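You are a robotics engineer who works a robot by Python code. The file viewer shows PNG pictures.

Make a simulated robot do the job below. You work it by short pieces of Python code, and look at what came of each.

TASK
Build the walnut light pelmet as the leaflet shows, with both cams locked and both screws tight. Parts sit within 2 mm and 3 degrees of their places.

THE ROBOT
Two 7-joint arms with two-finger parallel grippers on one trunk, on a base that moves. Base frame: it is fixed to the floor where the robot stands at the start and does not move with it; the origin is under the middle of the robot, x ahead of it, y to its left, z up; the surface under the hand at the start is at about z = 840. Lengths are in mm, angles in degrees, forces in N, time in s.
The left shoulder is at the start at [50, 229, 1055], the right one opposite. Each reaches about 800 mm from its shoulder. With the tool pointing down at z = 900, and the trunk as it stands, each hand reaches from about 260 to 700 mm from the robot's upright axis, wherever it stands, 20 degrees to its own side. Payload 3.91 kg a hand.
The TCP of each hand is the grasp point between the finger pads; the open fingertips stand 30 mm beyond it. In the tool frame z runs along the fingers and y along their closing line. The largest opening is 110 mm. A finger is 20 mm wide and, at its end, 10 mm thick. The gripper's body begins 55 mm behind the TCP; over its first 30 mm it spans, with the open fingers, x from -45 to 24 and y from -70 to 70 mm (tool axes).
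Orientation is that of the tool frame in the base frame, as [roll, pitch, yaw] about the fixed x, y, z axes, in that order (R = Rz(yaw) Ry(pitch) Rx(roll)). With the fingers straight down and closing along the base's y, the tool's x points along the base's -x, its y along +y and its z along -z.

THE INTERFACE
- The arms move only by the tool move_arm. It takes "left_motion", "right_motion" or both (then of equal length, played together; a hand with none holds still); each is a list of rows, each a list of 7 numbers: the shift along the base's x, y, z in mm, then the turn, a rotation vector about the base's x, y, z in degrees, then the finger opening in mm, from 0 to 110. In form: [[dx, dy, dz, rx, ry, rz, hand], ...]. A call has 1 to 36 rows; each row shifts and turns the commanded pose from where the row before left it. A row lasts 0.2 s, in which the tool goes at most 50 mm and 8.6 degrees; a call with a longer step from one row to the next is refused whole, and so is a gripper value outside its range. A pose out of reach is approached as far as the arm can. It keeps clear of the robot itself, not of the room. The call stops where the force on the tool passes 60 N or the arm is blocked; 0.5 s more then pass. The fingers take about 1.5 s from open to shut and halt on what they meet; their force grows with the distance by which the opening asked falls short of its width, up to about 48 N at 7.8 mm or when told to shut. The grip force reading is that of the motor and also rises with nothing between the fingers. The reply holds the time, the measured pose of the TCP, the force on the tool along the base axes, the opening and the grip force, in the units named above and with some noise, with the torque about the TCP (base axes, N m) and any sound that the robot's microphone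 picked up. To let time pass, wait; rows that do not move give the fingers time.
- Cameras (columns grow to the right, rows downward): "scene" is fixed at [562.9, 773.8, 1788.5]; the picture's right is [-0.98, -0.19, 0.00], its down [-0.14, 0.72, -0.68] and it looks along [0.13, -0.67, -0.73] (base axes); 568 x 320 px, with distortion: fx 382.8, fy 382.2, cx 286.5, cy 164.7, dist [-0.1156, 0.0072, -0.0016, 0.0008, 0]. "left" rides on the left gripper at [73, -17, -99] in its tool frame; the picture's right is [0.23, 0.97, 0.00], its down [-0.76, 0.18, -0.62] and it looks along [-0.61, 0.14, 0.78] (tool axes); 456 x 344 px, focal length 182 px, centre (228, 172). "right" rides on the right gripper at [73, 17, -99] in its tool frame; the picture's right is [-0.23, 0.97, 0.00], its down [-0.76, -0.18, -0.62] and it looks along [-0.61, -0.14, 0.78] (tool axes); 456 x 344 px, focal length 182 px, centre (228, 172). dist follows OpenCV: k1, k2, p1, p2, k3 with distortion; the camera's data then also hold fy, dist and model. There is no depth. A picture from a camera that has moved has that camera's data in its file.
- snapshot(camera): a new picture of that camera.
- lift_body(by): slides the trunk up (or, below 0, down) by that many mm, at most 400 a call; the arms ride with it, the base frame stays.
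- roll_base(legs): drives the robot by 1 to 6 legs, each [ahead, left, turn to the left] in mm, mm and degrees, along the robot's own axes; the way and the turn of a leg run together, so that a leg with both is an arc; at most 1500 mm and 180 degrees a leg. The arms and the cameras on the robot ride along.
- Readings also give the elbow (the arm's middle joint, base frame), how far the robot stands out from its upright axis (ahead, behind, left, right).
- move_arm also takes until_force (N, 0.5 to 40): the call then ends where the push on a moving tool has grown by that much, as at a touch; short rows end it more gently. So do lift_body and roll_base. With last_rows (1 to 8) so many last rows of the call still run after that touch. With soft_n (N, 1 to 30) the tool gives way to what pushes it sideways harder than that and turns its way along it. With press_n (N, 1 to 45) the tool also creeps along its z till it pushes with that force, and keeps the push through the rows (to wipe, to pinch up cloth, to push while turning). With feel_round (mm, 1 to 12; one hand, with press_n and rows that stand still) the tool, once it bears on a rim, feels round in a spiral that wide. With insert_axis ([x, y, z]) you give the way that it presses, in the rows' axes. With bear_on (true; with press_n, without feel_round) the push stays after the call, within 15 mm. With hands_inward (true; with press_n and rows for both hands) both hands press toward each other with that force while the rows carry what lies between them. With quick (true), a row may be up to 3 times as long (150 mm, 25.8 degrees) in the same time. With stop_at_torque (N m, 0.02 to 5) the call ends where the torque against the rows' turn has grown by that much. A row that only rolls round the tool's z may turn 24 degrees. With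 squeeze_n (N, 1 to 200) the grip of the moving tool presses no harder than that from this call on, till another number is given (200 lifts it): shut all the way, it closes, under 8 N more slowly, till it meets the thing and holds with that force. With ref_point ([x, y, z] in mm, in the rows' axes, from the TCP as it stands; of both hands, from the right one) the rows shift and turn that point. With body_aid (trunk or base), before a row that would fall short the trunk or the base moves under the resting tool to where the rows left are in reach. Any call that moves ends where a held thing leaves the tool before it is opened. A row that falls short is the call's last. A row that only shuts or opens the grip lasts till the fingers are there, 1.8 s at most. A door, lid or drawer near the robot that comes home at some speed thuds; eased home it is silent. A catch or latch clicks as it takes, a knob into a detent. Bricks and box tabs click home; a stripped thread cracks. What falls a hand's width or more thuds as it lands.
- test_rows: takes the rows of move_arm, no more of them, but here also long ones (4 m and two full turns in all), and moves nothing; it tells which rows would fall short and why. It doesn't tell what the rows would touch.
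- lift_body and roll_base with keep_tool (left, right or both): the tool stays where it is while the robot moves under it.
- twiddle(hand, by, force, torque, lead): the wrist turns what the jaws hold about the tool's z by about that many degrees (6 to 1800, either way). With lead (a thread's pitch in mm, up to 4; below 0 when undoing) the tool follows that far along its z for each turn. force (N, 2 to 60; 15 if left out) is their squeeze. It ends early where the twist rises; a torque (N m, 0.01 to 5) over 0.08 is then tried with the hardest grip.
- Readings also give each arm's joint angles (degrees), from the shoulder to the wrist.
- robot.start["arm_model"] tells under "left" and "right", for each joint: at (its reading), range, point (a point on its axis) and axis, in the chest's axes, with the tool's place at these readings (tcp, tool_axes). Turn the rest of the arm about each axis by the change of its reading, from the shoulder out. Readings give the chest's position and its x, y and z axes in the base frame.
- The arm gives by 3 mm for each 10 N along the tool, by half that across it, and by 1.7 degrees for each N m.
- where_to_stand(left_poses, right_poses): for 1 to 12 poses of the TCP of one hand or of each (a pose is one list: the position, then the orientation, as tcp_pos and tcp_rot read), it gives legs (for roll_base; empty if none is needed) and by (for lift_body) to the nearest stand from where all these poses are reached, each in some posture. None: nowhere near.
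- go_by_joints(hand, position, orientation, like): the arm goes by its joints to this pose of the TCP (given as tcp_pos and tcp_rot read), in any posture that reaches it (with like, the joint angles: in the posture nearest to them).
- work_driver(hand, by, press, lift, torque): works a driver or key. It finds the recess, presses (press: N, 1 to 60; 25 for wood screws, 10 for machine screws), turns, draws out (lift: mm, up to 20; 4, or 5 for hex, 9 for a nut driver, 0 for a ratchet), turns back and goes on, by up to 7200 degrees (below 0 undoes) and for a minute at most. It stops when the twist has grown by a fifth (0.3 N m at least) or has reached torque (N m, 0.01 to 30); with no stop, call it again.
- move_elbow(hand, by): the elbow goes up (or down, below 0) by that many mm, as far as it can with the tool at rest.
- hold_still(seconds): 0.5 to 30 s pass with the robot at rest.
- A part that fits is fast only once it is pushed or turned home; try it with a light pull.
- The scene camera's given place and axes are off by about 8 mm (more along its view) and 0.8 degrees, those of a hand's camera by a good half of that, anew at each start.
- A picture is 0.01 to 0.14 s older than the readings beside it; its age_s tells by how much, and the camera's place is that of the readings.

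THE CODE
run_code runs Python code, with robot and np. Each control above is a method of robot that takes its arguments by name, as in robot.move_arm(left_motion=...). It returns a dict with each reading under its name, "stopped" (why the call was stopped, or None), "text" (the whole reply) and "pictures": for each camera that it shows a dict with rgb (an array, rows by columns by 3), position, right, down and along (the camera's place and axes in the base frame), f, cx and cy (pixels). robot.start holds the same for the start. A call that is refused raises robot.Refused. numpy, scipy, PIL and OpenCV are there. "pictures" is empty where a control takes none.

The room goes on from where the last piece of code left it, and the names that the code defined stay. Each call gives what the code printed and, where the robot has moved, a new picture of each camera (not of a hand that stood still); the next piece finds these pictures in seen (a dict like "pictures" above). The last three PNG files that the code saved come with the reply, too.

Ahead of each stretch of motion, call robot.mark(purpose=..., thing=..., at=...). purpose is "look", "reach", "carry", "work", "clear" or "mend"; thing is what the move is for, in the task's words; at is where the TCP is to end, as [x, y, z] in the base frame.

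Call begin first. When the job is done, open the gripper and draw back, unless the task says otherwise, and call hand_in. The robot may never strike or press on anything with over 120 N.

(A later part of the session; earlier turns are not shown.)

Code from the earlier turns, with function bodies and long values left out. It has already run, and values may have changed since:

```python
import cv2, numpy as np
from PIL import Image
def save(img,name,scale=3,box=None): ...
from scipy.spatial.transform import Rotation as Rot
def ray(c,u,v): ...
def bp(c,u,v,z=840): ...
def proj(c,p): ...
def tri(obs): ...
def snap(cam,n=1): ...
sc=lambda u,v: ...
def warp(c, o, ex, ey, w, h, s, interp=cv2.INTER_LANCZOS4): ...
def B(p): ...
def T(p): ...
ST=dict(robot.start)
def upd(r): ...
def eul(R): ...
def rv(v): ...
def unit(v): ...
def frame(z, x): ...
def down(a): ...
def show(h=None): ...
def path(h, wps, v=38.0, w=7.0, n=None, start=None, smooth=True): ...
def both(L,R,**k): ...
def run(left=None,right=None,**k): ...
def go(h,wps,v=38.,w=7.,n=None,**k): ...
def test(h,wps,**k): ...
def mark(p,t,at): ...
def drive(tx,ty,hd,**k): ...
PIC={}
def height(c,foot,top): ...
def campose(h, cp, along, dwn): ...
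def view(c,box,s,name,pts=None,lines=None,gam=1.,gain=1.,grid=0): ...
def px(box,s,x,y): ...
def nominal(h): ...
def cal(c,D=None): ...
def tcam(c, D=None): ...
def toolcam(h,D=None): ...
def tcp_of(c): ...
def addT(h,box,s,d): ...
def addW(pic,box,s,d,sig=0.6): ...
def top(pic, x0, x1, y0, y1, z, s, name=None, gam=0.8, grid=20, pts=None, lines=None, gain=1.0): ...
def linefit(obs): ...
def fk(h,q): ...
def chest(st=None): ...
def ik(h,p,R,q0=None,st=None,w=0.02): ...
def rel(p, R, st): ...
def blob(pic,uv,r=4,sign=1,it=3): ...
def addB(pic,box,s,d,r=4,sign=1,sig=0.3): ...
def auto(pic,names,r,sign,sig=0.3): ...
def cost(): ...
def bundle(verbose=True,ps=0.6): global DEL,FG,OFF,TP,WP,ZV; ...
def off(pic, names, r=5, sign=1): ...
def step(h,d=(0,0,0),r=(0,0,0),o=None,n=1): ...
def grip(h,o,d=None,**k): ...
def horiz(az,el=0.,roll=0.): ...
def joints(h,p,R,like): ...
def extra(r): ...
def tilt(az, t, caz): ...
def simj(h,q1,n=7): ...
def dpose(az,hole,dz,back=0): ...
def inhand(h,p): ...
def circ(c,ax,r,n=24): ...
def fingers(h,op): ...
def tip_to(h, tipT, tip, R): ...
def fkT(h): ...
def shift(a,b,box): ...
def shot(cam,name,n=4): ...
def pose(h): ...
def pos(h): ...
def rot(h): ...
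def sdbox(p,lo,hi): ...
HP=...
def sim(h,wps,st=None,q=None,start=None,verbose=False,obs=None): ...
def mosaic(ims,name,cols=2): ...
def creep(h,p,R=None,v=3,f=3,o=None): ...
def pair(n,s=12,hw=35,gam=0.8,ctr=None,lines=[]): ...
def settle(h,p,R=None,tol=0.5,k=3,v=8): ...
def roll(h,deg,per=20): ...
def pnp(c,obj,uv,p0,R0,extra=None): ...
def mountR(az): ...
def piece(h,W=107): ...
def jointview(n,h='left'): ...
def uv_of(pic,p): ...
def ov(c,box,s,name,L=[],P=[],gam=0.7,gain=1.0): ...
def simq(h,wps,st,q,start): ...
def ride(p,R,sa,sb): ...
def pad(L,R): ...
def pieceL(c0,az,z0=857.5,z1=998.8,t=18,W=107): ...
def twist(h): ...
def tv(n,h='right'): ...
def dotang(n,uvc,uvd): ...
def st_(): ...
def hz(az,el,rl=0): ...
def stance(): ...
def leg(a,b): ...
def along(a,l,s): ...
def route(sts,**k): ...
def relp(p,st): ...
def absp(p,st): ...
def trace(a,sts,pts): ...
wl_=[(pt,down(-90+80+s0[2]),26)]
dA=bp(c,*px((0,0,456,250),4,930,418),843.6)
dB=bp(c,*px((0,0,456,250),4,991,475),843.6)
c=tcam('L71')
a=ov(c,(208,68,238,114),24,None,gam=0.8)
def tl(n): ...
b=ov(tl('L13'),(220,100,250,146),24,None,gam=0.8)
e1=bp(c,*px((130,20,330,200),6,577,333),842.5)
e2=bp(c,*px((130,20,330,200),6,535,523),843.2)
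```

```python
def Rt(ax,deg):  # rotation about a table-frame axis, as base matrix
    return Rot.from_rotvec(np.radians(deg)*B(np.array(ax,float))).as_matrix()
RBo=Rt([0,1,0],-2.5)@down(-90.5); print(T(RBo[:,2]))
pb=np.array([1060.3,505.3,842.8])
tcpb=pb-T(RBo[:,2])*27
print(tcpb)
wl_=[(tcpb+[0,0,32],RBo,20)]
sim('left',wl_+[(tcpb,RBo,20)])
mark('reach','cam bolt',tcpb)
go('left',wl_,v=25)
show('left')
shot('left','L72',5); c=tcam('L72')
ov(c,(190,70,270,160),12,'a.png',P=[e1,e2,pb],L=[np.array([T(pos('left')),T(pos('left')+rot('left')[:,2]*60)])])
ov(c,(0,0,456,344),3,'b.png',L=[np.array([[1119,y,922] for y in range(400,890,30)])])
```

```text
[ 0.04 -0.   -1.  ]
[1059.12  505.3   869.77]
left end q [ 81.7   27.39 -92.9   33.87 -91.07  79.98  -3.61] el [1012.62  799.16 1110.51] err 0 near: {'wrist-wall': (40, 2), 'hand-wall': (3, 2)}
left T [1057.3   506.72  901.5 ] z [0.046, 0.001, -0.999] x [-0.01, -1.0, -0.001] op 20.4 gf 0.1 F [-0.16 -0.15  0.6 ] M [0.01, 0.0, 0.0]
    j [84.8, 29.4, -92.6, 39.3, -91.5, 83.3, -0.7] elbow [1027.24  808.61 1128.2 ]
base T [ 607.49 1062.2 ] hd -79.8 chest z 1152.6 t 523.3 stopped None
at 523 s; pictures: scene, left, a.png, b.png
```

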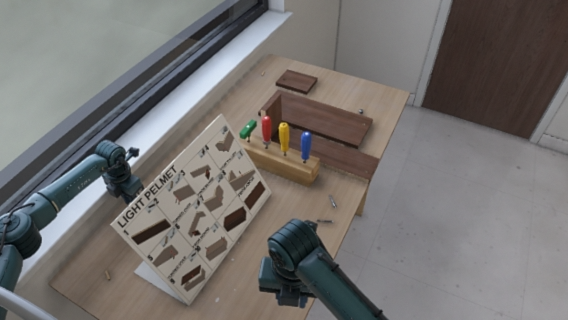

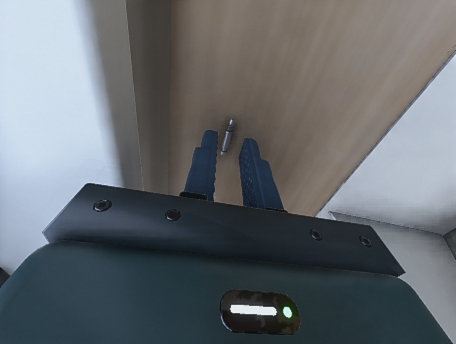

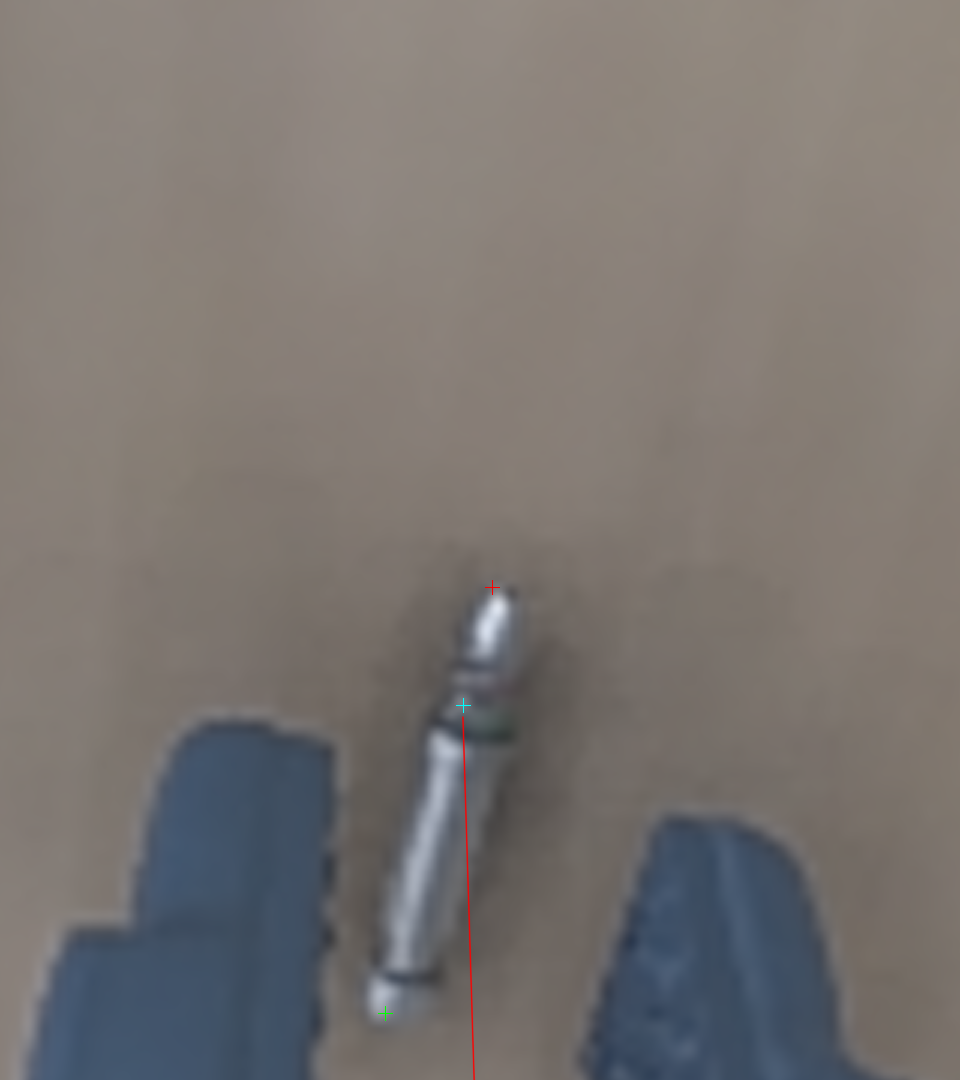

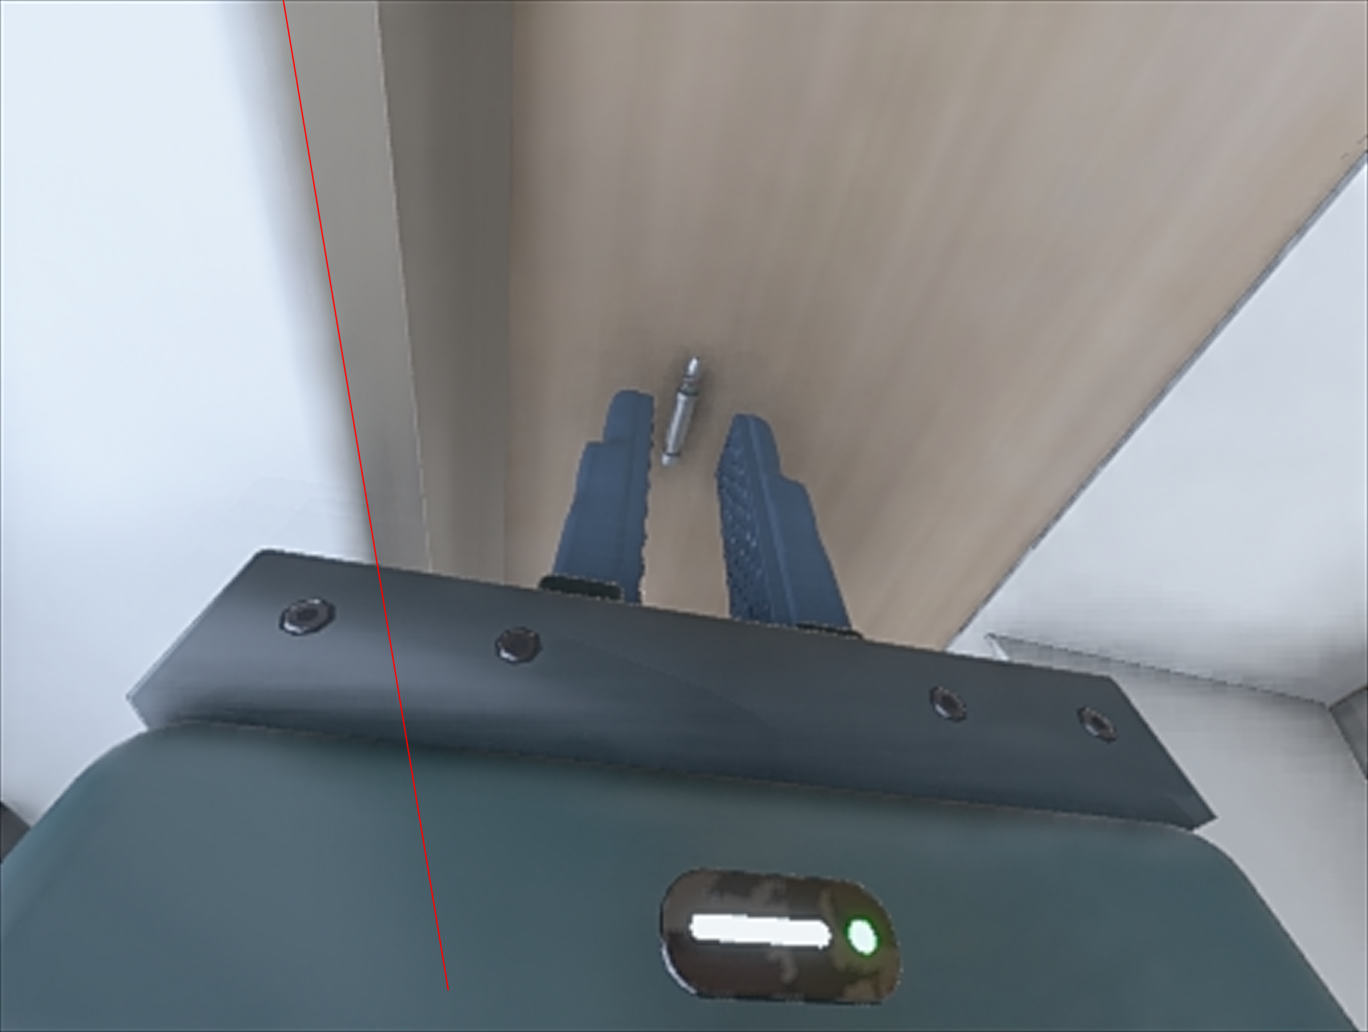

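```python
tg=tcpb+[-0.6,0,0]
go('left',[(tg+[0,0,9],RBo,17)],v=12)
r=go('left',[(tg+[0,0,-3],RBo,17)],v=2,until_force=3)
show('left')
shot('left','L73',3)
ov(tcam('L73'),(190,90,270,180),12,'a.png',P=[e1,e2,pb])
```

```text
STOP stopped in row 7 (left hand): the force on the tool changed by as much as was asked; the commanded pose now lies on the row's line, as far along as the tool got
left T [1059.28  505.42  870.78] z [0.046, 0.001, -0.999] x [-0.01, -1.0, -0.001] op 17.4 gf 0.1 F [ 0.04 -0.51  0.4 ] M [0.0, 0.03, 0.03]
    j [81.7, 27.2, -92.6, 34.8, -91.6, 80.3, -2.8] elbow [1014.5   800.51 1111.4 ]
base T [ 607.49 1062.2 ] hd -79.8 chest z 1152.5 t 526.4 stopped stopped in row 7 (left hand): the force on the tool changed by as much as was asked; the commanded pose now lies on the row's line, as far along as the tool got
at 526 s; pictures: scene, left, a.png
```

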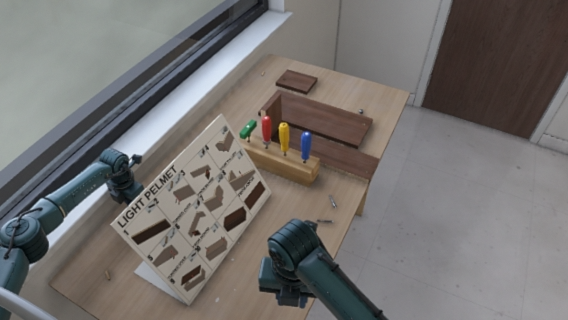

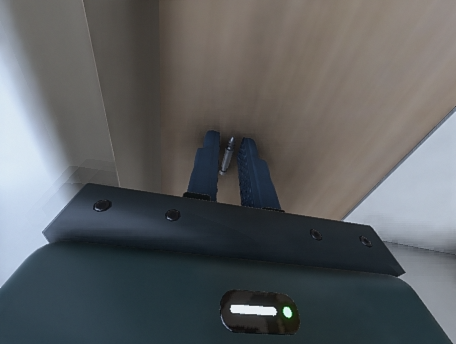

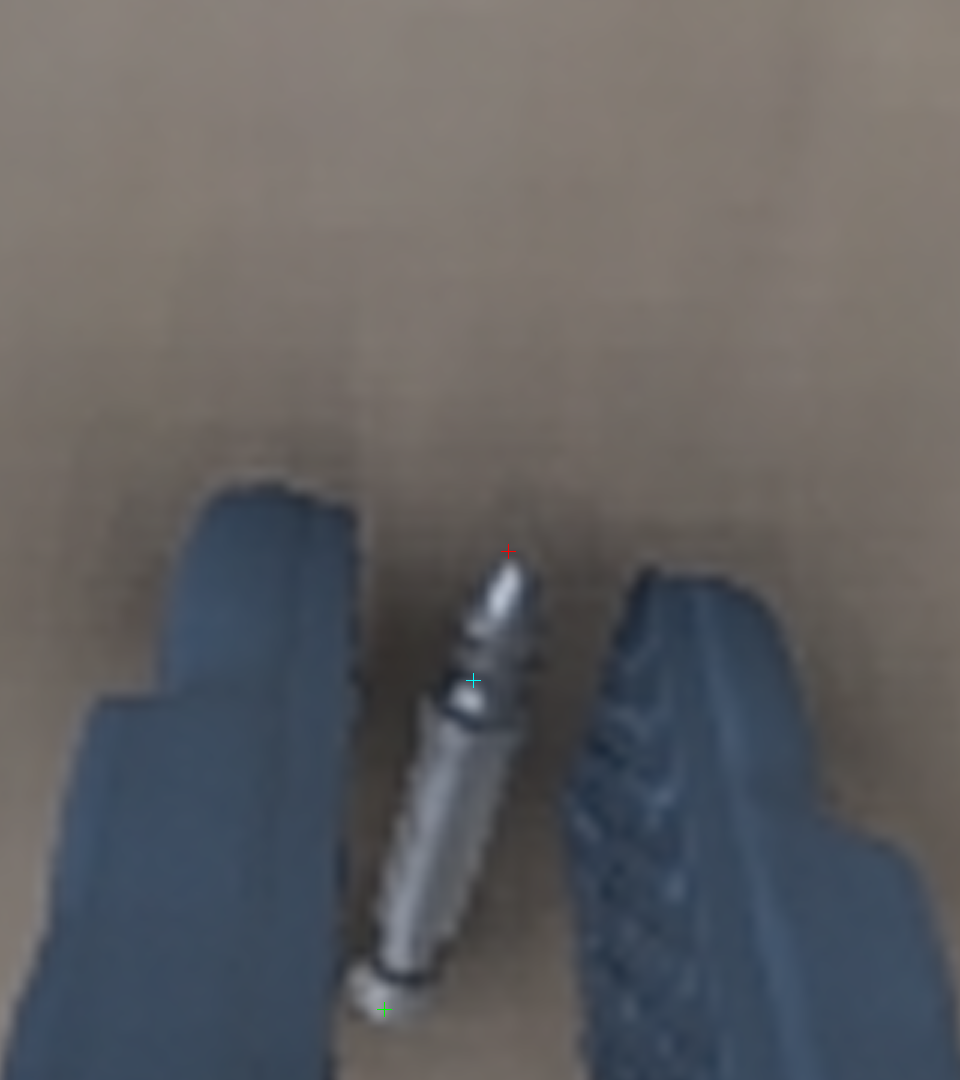

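```python
grip('left',0,squeeze_n=200)
show('left')
mark('carry','cam bolt',(1045,530,985))
p=T(pos('left'))
go('left',[(p+[-1.5,0,30],RBo,0),((1045,535,985),down(-90),0)],v=25)
show('left')
shot('left','L74',5)
t=tl('L74')
ov(t,(200,110,260,190),14,'a.png',L=[np.array([[9.7,0,27.8],[-29,0,27.5]])],P=[[0,0,27.6]])
```

```text
left T [1058.04  506.34  871.34] z [0.037, -0.003, -0.999] x [-0.01, -1.0, 0.003] op 5.6 gf 47.3 F [ 0.21 -0.36 -0.8 ] M [-0.02, -0.03, 0.01]
    j [81.7, 27.7, -92.4, 35.4, -91.4, 80.1, -2.7] elbow [1016.26  805.19 1112.  ]
base T [ 607.49 1062.2 ] hd -79.8 chest z 1152.6 t 527.2 stopped None
left T [1045.78  534.48  984.75] z [0.009, 0.004, -1.0] x [-0.004, -1.0, -0.004] op 5.6 gf 48.3 F [-0.31 -0.72 -0.3 ] M [0.02, -0.03, -0.02]
    j [92.5, 37.8, -90.3, 55.2, -89.5, 92.5, 6.8] elbow [1060.25  835.04 1164.2 ]
base T [ 607.49 1062.2 ] hd -79.8 chest z 1152.6 t 529.1 stopped None
at 529 s; pictures: scene, left, a.png
```

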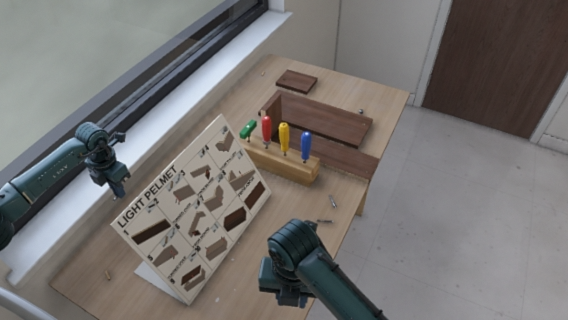

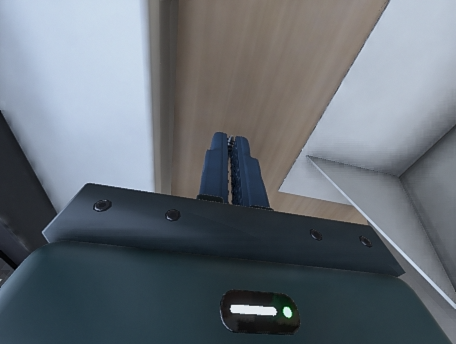

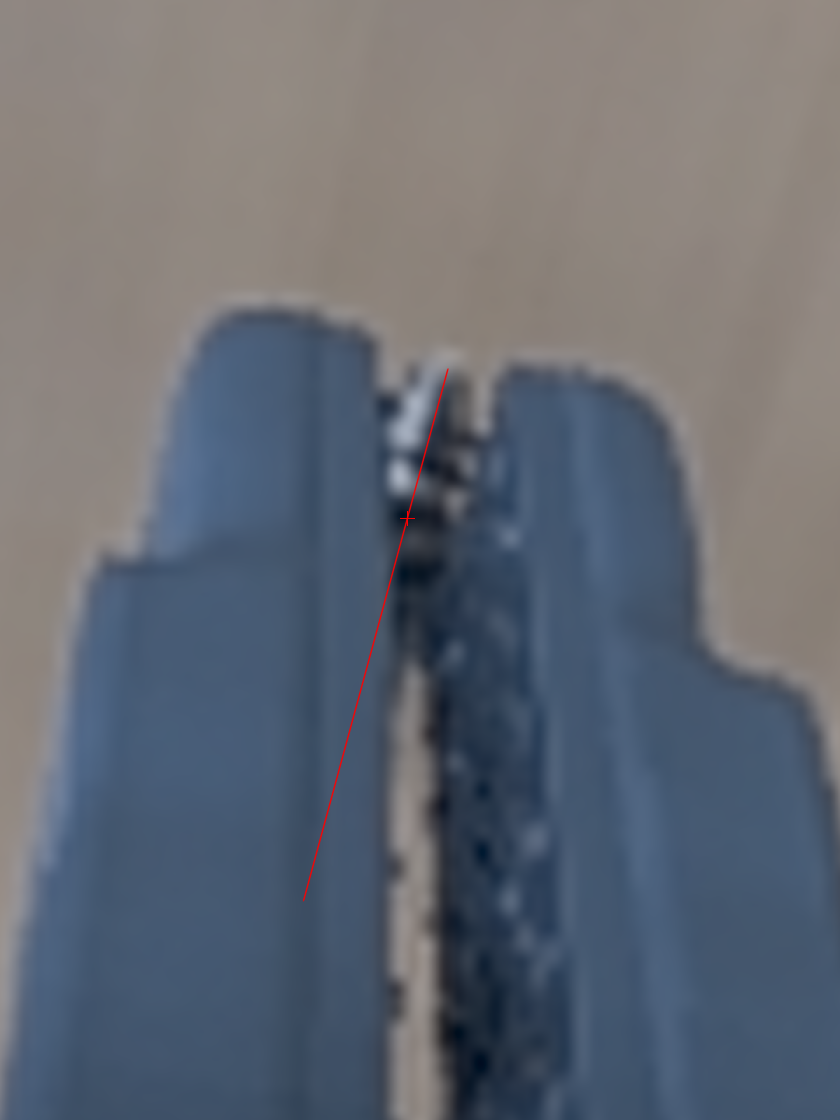

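```python
SH=(560,1200,-75,1152)
s0=(*stance(),1152.6)
pL,RL_=ride(T(pos('left')),rot('left'),s0,SH); pR,RR_=ride(T(pos('right')),rot('right'),s0,SH); print(pL,pR)
AZ=-50
hl=np.array([700,745,1010.])
dirv=np.array([np.cos(np.radians(AZ)),np.sin(np.radians(AZ)),0])
head=hl-28.3*dirv+[0,0,-27.8]
wl_=[((970,810,1000),down(-75),0),((820,820,1010),down(-60),0),(hl,down(AZ),0)]
ql=sim('left',wl_,st=SH,q=np.array(ST['left_joint angles']),start=(B(pL),RL_,0))
wr_=[(head-dirv*150+[-50,-50,60],horiz(AZ-5,45),22),(head-dirv*100,horiz(AZ,5),22),(head-dirv*50,horiz(AZ),22)]
qr=sim('right',wr_,st=SH,q=np.array(ST['right_joint angles']),start=(B(pR),RR_,30),verbose=True)
print(head, relp(head,SH))
```

```text
[1040.9   710.81  984.15] [ 450.97  752.94 1089.66]
left end q [ 95.91  15.27 -89.29  84.69 -84.53  92.77  94.6 ] el [ 932.69  934.76 1183.55] err 0 near: {'hand-leaflet': (35, 5)}
0 [ 467.05  767.92 1080.62] [ 100.69   55.05  -78.82  120.57   98.96  -98.3  -125.01] 0.0 [ 166.24  846.43 1191.73]
1 [ 483.13  782.9  1071.58] [  99.44   56.43  -78.27  129.07   92.17  -92.22 -120.46] 0.0 [ 160.47  850.14 1186.81]
2 [ 499.21  797.88 1062.54] [  97.8    56.92  -78.44  137.07   83.27  -87.3  -114.89] 0.0 [ 158.63  850.85 1181.15]
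3 [ 515.28  812.85 1053.5 ] [  95.34   55.96  -79.34  144.     72.1   -84.5  -108.58] 1.3 [ 163.06  846.57 1173.34]
4 [ 531.36  827.83 1044.47] [  91.38   50.59  -78.47  144.     65.11  -85.92 -106.22] 24.1 [ 187.2   829.09 1161.09]
5 [ 548.75  833.49 1032.44] [  86.     45.47  -79.93  144.     52.35  -86.96 -103.21] 39.3 [ 211.45  815.55 1139.33]
6 [ 566.59  836.03 1019.41] [ 79.48  39.76 -85.59 144.    31.36 -89.   -98.6 ] 47.4 [ 239.01  806.37 1107.67]
7 [ 584.42  838.57 1006.39] [  57.49   37.38  -88.92  144.    -10.67  -88.18 -101.56] 40.6 [ 241.79  837.07 1013.4 ]
8 [602.25 841.11 993.36] [  44.77   40.27  -87.8   144.    -30.09  -78.19 -103.14] 16.9 [218.53 874.28 975.45]
9 [621.55 838.49 982.2 ] [ 43.08  39.86 -90.33 141.2  -39.6  -73.82 -99.76] 0.0 [218.96 879.6  968.76]
10 [649.67 804.98 982.2 ] [ 45.36  36.28 -88.32 132.47 -41.34 -68.64 -95.63] 0.0 [238.42 868.82 968.53]
right end q [ 45.36  36.28 -88.32 132.47 -41.34 -68.64 -95.63] el [238.42 868.82 968.53] err 47.4 near: {}
[681.81 766.68 982.2 ] [450.08   5.51 982.2 ]
at 529 s; pictures: none, as the robot has not moved
```

```python
SH=(530,1215,-85,1152)
pL,RL_=ride(T(pos('left')),rot('left'),s0,SH); pR,RR_=ride(T(pos('right')),rot('right'),s0,SH); print(pL,pR)
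AZ=-50
hl=absp((530,70,1010),SH); print(hl)
dirv=np.array([np.cos(np.radians(AZ)),np.sin(np.radians(AZ)),0])
head=hl-28.3*dirv+[0,0,-27.8]
wl_=[((930,790,1000),down(-85),0),((800,790,1010),down(-65),0),(hl,down(AZ),0)]
ql=sim('left',wl_,st=SH,q=np.array(ST['left_joint angles']),start=(B(pL),RL_,0))
wr_=[(absp((440,-150,1030),SH),horiz(AZ-8,45),22),(head-dirv*85+[-15,-12,0],horiz(AZ,5),22),(head-dirv*50,horiz(AZ),22)]
qr=sim('right',wr_,st=SH,q=np.array(ST['right_joint angles']),start=(B(pR),RR_,30),verbose=True)
q,e,el,wr=ik('left',np.array([971,717.5,871.]),down(-28.8),q0=ql,st=SH)[:4]; print(q,e,el)
trace(s0[:3],[SH[:3]],[relp(T(pos('left')),s0),relp(T(np.array(ST['left_elbow'])),s0)])
```

```text
[918.65 649.73 984.15] [ 345.    793.67 1089.66]
[ 645.93  693.12 1010.  ]
left end q [ 95.5   18.64 -89.66  75.13 -85.5   93.36  91.64] el [ 868.37  894.56 1180.84] err 0 near: {'fore-leaflet': (42, 0), 'wrist-leaflet': (-2, 0), 'hand-leaflet': (6, 0)}
0 [ 358.58  788.14 1078.7 ] [  99.95   54.76  -79.26  116.83   98.15  -97.89 -129.68] 0.0 [  81.96  933.54 1189.33]
1 [ 372.15  782.62 1067.74] [  97.78   56.55  -79.06  121.85   91.32  -90.5  -130.11] 0.0 [  75.44  939.32 1181.09]
2 [ 385.73  777.1  1056.78] [  95.09   58.3   -79.38  126.53   83.3   -82.91 -130.01] 0.0 [  69.33  945.23 1171.59]
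3 [ 399.31  771.58 1045.83] [  91.76   59.87  -80.24  130.62   73.75  -75.22 -129.27] 0.0 [  64.03  950.88 1160.68]
4 [ 412.89  766.05 1034.87] [  87.62   61.08  -81.51  133.81   62.35  -67.59 -127.77] 0.0 [  60.01  955.85 1147.99]
5 [ 435.59  764.12 1024.27] [  82.09   60.04  -82.56  136.25   47.71  -61.55 -122.46] 0.0 [  63.43  952.6  1130.89]
6 [ 465.6   765.05 1013.97] [  74.79   56.51  -82.95  137.33   30.01  -58.3  -115.02] 0.0 [  75.42  942.66 1105.13]
7 [ 495.61  765.98 1003.66] [  66.64   51.99  -83.04  136.31   11.61  -56.02 -108.94] 0.0 [  91.7   935.15 1072.32]
8 [525.62 766.9  993.36] [  58.55   46.81  -82.91  133.08   -6.52  -53.3  -103.87] 0.0 [ 111.58  932.81 1035.84]
9 [555.62 767.83 983.05] [ 51.14  41.19 -82.45 127.72 -24.39 -49.53 -98.34] 0.0 [134.57 935.99 999.49]
10 [595.6 753.1 982.2] [ 48.91  32.68 -81.49 119.29 -33.71 -47.88 -94.78] 0.0 [174.05 926.24 975.72]
right end q [ 48.91  32.68 -81.49 119.29 -33.71 -47.88 -94.78] el [174.05 926.24 975.72] err 0 near: {}
[ 82.62  53.46 -95.41  70.92 -90.47  77.84  73.92] 0.0 [1016.11 1007.96 1124.35]
[ 587. 1100.  -81.] [[1013.0, 562.0], [1034.0, 862.0]]
[ 567. 1138.  -82.] [[981.0, 591.0], [1009.0, 890.0]]
[ 548. 1176.  -84.] [[949.0, 620.0], [984.0, 919.0]]
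[ 530. 1215.  -85.] [[919.0, 650.0], [960.0, 948.0]]
at 529 s; pictures: none, as the robot has not moved
```

```python
SH=(572,1280,-79.8,1152)
pL,RL_=ride(T(pos('left')),rot('left'),s0,SH); pR,RR_=ride(T(pos('right')),rot('right'),s0,SH); print(pL,pR)
AZ=-45
hl=absp((530,55,1010),SH); print(hl)
dirv=np.array([np.cos(np.radians(AZ)),np.sin(np.radians(AZ)),0])
head=hl-28.3*dirv+[0,0,-27.8]
wl_=[((960,835,1000),down(-70),0),((830,835,1010),down(-50),0),(hl,down(AZ),0)]
ql=sim('left',wl_,st=SH,q=np.array(ST['left_joint angles']),start=(B(pL),RL_,0))
wr_=[(absp((440,-160,1030),SH),horiz(AZ-8,45),22),(head-dirv*85+[-15,-12,0],horiz(AZ,5),22),(head-dirv*50,horiz(AZ),22)]
qr=sim('right',wr_,st=SH,q=np.array(ST['right_joint angles']),start=(B(pR),RR_,30))
q,e,el,wr=ik('left',np.array([971,717.5,871.]),down(-28.8),q0=ql,st=SH)[:4]; print(q,e,el)
```

```text
[1010.28  752.28  984.15] [ 425.95  843.63 1089.66]
[ 719.99  768.12 1010.  ]
left end q [ 95.35  16.23 -89.41  73.46 -85.66  93.44  92.19] el [ 926.1   986.2  1180.44] err 0 near: {'hand-leaflet': (42, 6)}
right end q [ 47.52  35.34 -79.97 120.68 -33.93 -46.35 -94.82] el [229.72 967.19 976.1 ] err 0 near: {}
[ 82.12  26.56 -93.21  41.28 -89.6   80.25  65.89] 0.0 [ 975.28 1013.89 1111.63]
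at 529 s; pictures: none, as the robot has not moved
```

```python
mark('carry','cam bolt',hl)
route([SH[:3]])
show()
L=path('left',wl_); R=path('right',wr_)
# the right hand arrives last
n=max(len(L),len(R))+3
R=path('right',wr_,n=n); L,R=pad(L,R); print(len(L))
print(robot.test_rows(left_motion=L,right_motion=R)['text'][:200])
r=run(left=L,right=R)
show()
shot('left','L75',4); shot('right','R75',5)
hd_=T(pos('left')+rot('left')@np.array([-28.3,0,27.8])); tp_=T(pos('left')+rot('left')@np.array([10.3,0,27.8]))
fl_=[np.array([T(pos('left')+rot('left')@np.array(p)) for p in [[-10,s*2.8,0],[-10,s*2.8,30],[-10,s*12.8,30],[-10,s*12.8,0]]]) for s in (1,-1)]
ov(tcam('R75'),(200,70,265,150),14,'a.png',L=fl_+[np.array([hd_,tp_])],P=[hd_])
print(rot('right').T@(B(hd_)-pos('right')))
```

```text
left T [1009.85  749.52  985.33] z [0.006, 0.0, -1.0] x [0.001, -1.0, -0.0] op 5.6 gf 48.0 F [ 0.22 -0.04 -0.4 ] M [0.0, 0.0, 0.0]
    j [92.5, 38.0, -90.3, 55.4, -89.5, 92.3, 7.1] elbow [1027.66 1049.1  1161.3 ]
right T [ 426.22  840.03 1089.74] z [0.003, -0.001, -1.0] x [0.342, -0.94, 0.002] op 30.5 gf 0.1 F [-0.96 -0.28  0.3 ] M [-0.02, 0.0, 0.03]
    j [101.7, 53.2, -79.9, 111.5, 104.1, -105.1, -129.0] elbow [ 159.81  953.48 1200.  ]
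base T [ 572.56 1277.86] hd -80.0 chest z 1151.8 t 531.2 stopped None
19
every row is in reach
left T [ 719.46  766.34 1008.86] z [-0.002, 0.005, -1.0] x [0.705, -0.709, -0.005] op 5.6 gf 48.0 F [-1.24  0.68 -0.6 ] M [0.02, 0.02, 0.01]
    j [95.2, 15.7, -88.9, 73.0, -85.6, 93.9, 92.0] elbow [ 924.52  985.29 1178.8 ]
right T [664.56 824.47 984.74] z [0.703, -0.711, -0.0] x [0.002, 0.002, 1.0] op 22.6 gf 0.1 F [-0.24  0.45  0.2 ] M [-0.03, 0.03, 0.01]
    j [50.0, 35.8, -82.2, 121.9, -33.5, -48.4, -93.7] elbow [230.16 961.24 982.3 ]
base T [ 572.57 1278.18] hd -80.0 chest z 1148.7 t 535.9 stopped None
[-3.51  1.87 51.49]
at 536 s; pictures: scene, right, left, a.png
```

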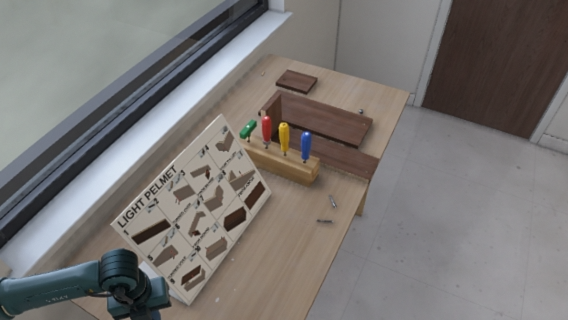

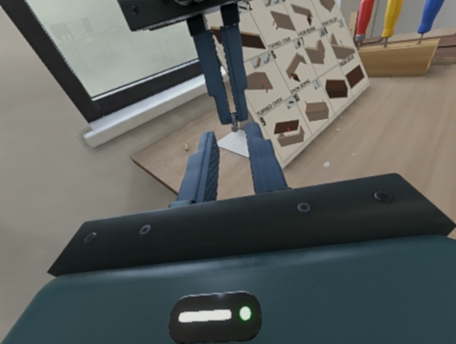

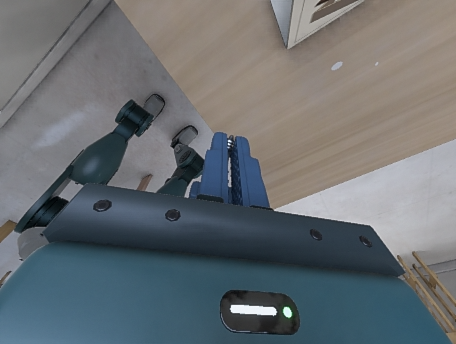

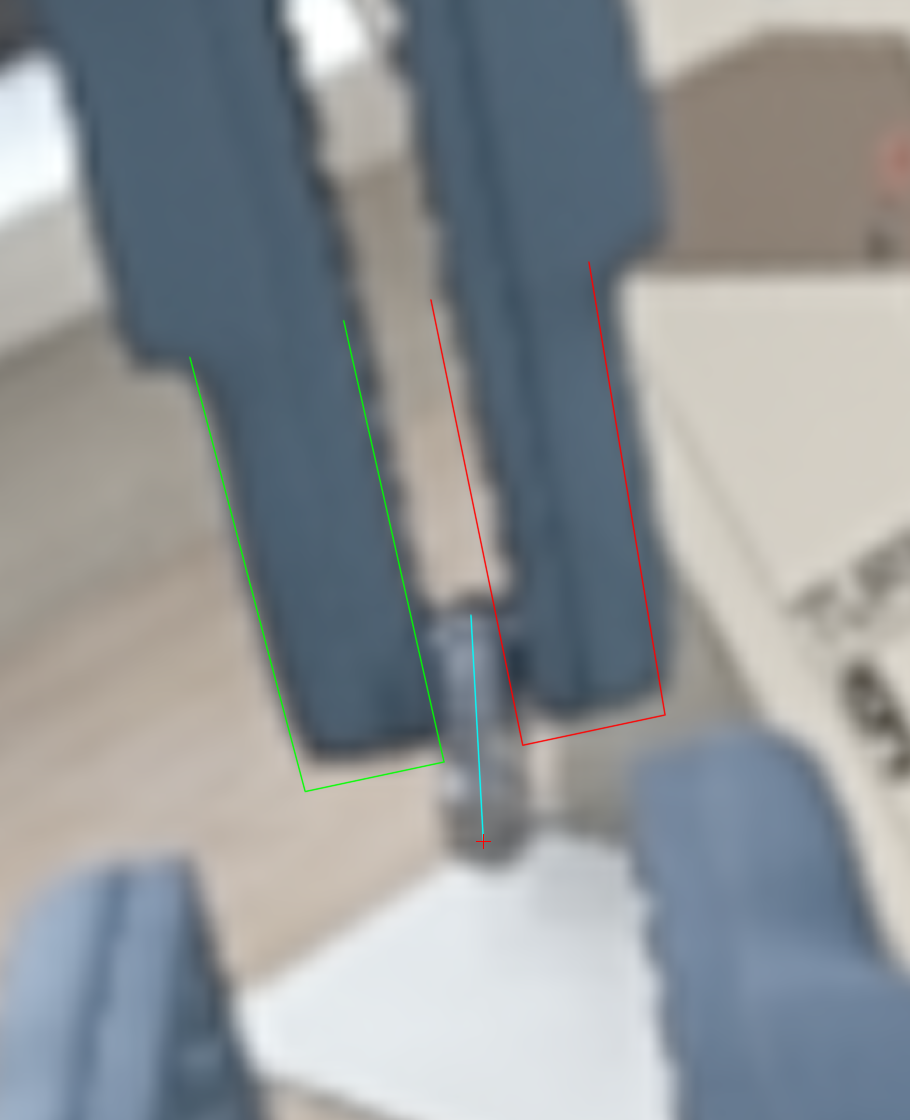

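```python
d=rot('right')@np.array([-2.0,2.4,36.0])
mark('reach','cam bolt',T(pos('right')+d))
r=run(right=[[*(d*f),0,0,0,18] for f in (0.3,0.35,0.25,0.1,0,0)])
show('right')
shot('left','L76',4); shot('right','R76',6)
t=tv('R76')
ov(t,(205,105,260,170),18,'a.png',L=[np.array([[0,0,15.],[0,0,53]]),circ(np.array([0,0,15.]),np.array([0,0,1.]),3.2)],P=[[0,0,15.],[0,0,33.5]])
hd_=T(pos('left')+rot('left')@np.array([-28.3,0,27.8]));print(rot('right').T@(B(hd_)-pos('right')))
ov(tl('L76'),(180,110,280,215),9,'b.png')
```

```text
right T [687.57 797.61 981.37] z [0.705, -0.71, 0.001] x [0.001, 0.003, 1.0] op 17.7 gf 0.0 F [-0.19 -0.06  0.  ] M [0.01, 0.02, -0.04]
    j [51.9, 31.3, -81.3, 114.3, -32.3, -45.3, -93.0] elbow [252.35 949.49 980.1 ]
base T [ 572.57 1278.18] hd -80.0 chest z 1148.7 t 537.3 stopped None
[-0.22 -0.63 16.09]
at 537 s; pictures: scene, right, a.png, b.png
```

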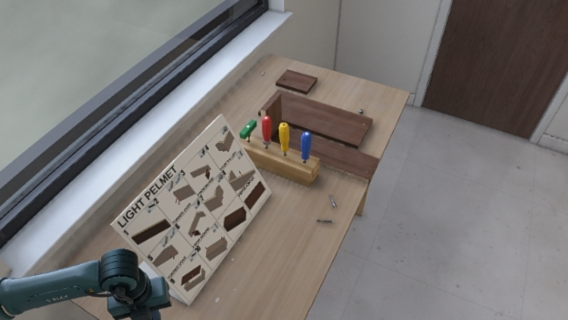

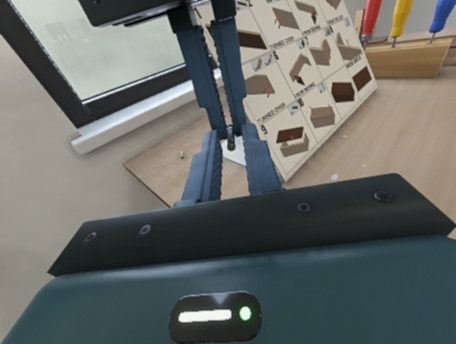

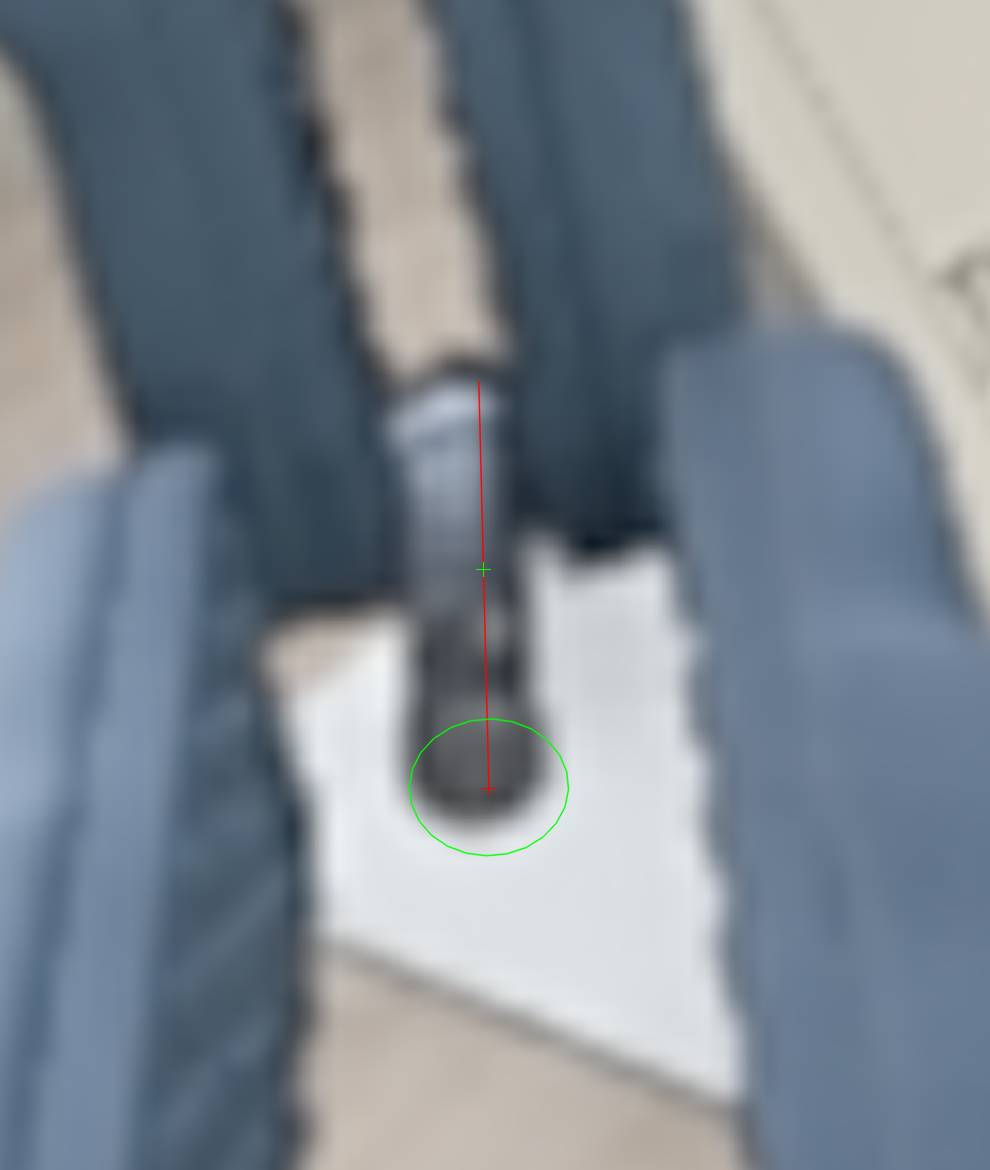

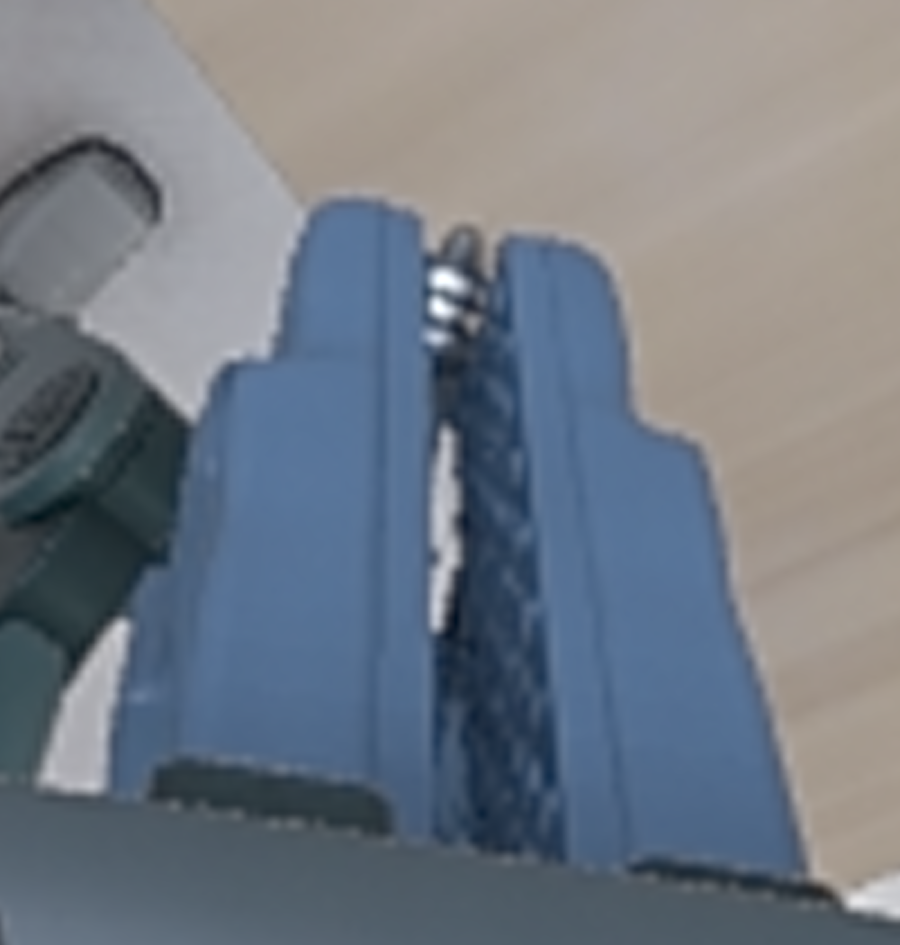

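```python
d=rot('right')@np.array([0.3,-0.5,0.6])
r=run(right=[[*d,0,0,0,18]])
grip('right',0,squeeze_n=200)
show()
mark('clear','cam bolt',T(pos('left')))
grip('left',22)
show()
shot('left','L77',4); shot('right','R77',6)
ov(tv('R77'),(205,95,260,165),16,'a.png',L=[np.array([[0,0,15.],[0,0,53.5]])],P=[[0,0,15.],[0,0,53.5]])
tp_=T(pos('right')+rot('right')@np.array([0,0,53.7])); hd_=T(pos('right')+rot('right')@np.array([0,0,15.2]))
ov(tcam('L77'),(190,110,270,200),12,'b.png',L=[np.array([hd_,tp_])],P=[tp_])
```

```text
left T [ 719.53  766.52 1008.8 ] z [-0.001, 0.006, -1.0] x [0.705, -0.709, -0.005] op 5.6 gf 47.7 F [0.1  1.07 0.5 ] M [0.07, -0.03, -0.02]
    j [95.2, 15.7, -88.9, 73.0, -85.6, 94.0, 92.0] elbow [ 924.52  985.29 1178.8 ]
right T [688.67 798.41 981.28] z [0.704, -0.71, -0.0] x [0.002, 0.002, 1.0] op 4.6 gf 48.2 F [-0.59 -0.48 -0.5 ] M [-0.01, 0.01, -0.05]
    j [51.9, 31.2, -81.4, 114.2, -32.3, -45.5, -93.1] elbow [254.75 946.65 980.8 ]
base T [ 572.57 1278.18] hd -80.0 chest z 1148.7 t 538.5 stopped None
left T [ 719.44  766.49 1008.87] z [-0.001, 0.005, -1.0] x [0.705, -0.71, -0.005] op 21.4 gf 0.1 F [-0.13  0.8   0.  ] M [-0.01, -0.0, 0.01]
    j [95.2, 15.7, -88.9, 73.0, -85.6, 94.0, 92.0] elbow [ 924.52  985.29 1178.8 ]
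right T [688.94 798.76 981.3 ] z [0.705, -0.709, -0.0] x [0.002, 0.002, 1.0] op 4.6 gf 48.0 F [-0.04 -0.22  0.4 ] M [-0.02, -0.03, -0.03]
    j [51.9, 31.2, -81.4, 114.2, -32.3, -45.4, -93.1] elbow [254.75 946.65 980.8 ]
base T [ 572.57 1278.18] hd -80.0 chest z 1148.7 t 539.3 stopped None
at 539 s; pictures: scene, right, left, a.png, b.png
```

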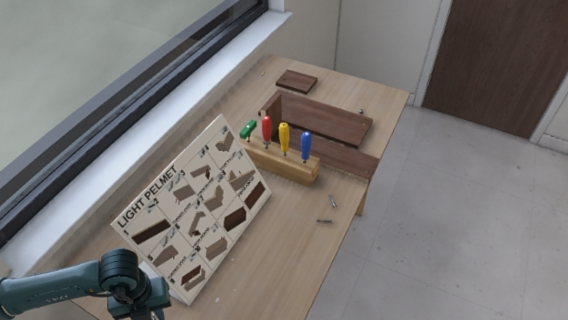

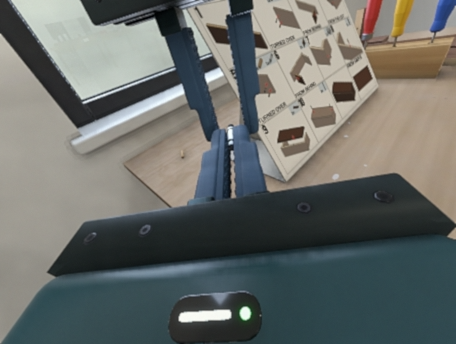

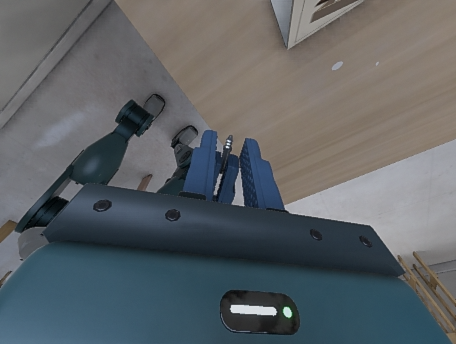

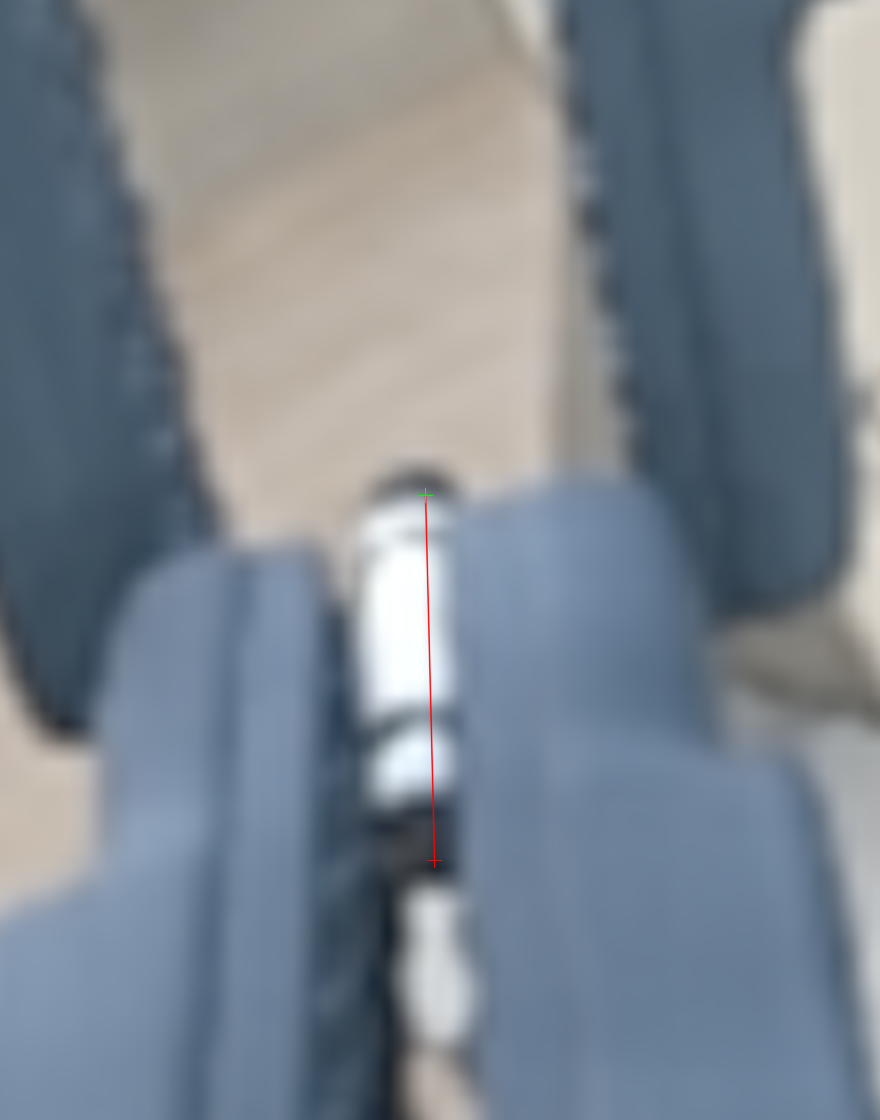

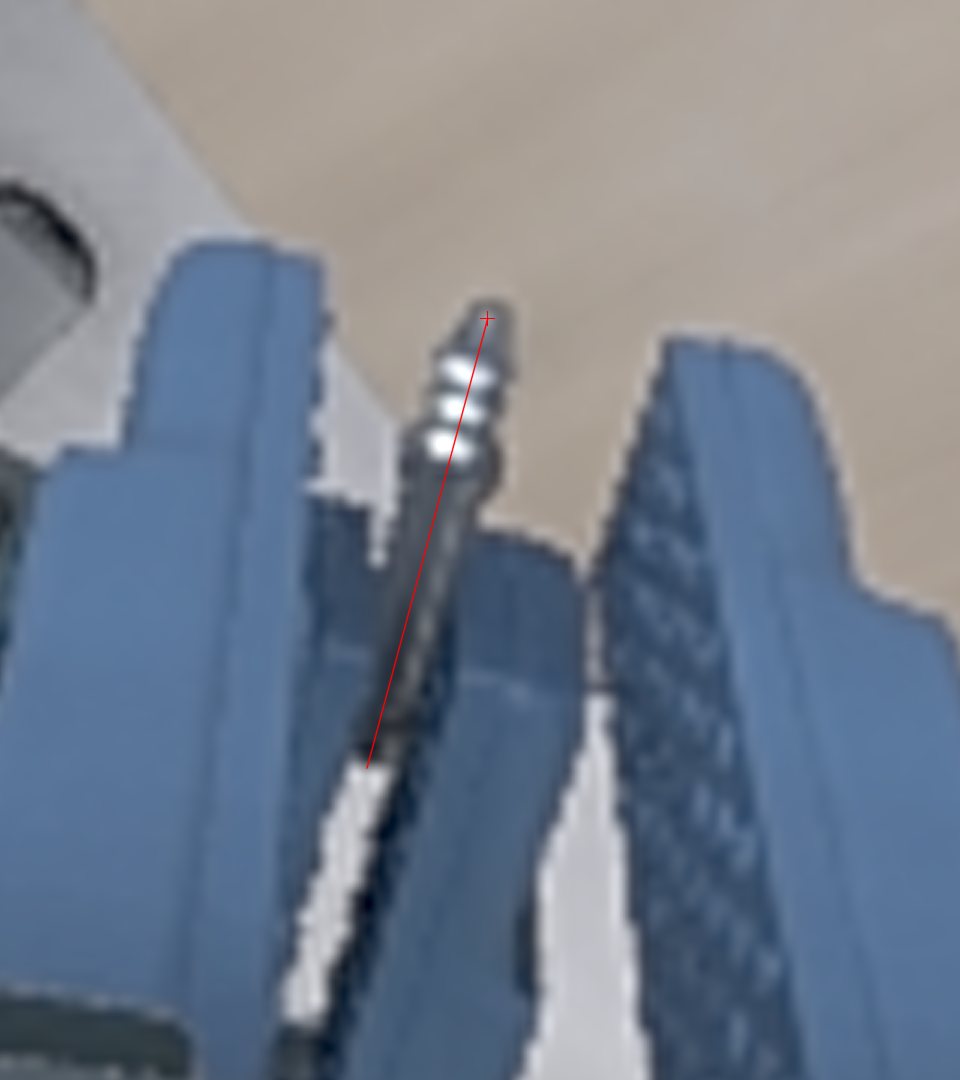

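```python
az_d=-28.8; dv=np.array([np.cos(np.radians(az_d)),np.sin(np.radians(az_d)),0])
cd=(dA+dB)/2; tgd=cd+dv*10; tgd[2]=870
p=T(pos('left'))
wl_=[(p+[0,0,22],down(AZ),22),((830,840,1025),down(-40),22),((965,800,975),down(az_d),22),(tgd+[0,0,34],down(az_d),22)]
sim('left',wl_)
SHs=stance()
pr_=T(pos('right'))
wr_=[(pr_-dirv*35+[0,0,-3],horiz(AZ),0),(absp((440,-160,1030),SHs),horiz(AZ-8,45),0),(absp((420,-220,1075),SHs),down(SHs[2]+10),0)]
sim('right',wr_)
L=path('left',wl_,v=32); R=path('right',wr_); L,R=pad(L,R)
print(np.round(np.array(L)[:3,:3]),np.round(np.array(R)[:3,:3]))
mark('reach','dowel',tgd)
r=run(left=L,right=R)
show()
shot('left','L78',5); c=tcam('L78')
ov(c,(190,80,270,180),11,'a.png',P=[dA,dB,[tgd[0],tgd[1],843.6]])
```

```text
left end q [ 85.13  26.71 -91.52  38.83 -89.84  84.27  63.37] el [ 975.88 1009.33 1123.86] err 0 near: {}
right end q [  99.1    51.38  -79.53  108.73  101.34 -104.68 -130.66] el [ 164.98  946.73 1185.3 ] err 0 near: {}
[[-0. -0. 13.]
 [15.  5.  9.]
 [30.  9. -1.]] [[ -7.  13.  -1.]
 [-16.  19.   0.]
 [-26.   6.   8.]]
left T [985.98 712.75 904.32] z [0.004, -0.003, -1.0] x [0.879, -0.477, 0.005] op 21.4 gf 0.1 F [ 0.22 -0.04  1.2 ] M [-0.0, 0.01, 0.01]
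    j [84.7, 26.9, -91.3, 39.9, -90.4, 83.8, 64.2] elbow [ 981.88 1013.62 1126.6 ]
right T [ 430.24  824.3  1074.73] z [0.002, 0.004, -1.0] x [0.338, -0.941, -0.003] op 4.6 gf 47.9 F [-0.95  0.04  0.2 ] M [-0.01, -0.03, 0.0]
    j [101.0, 52.1, -82.8, 108.8, 102.0, -102.7, -131.1] elbow [ 164.9   949.97 1197.3 ]
base T [ 572.57 1278.18] hd -80.0 chest z 1153.2 t 543.0 stopped None
at 543 s; pictures: scene, right, left, a.png
```

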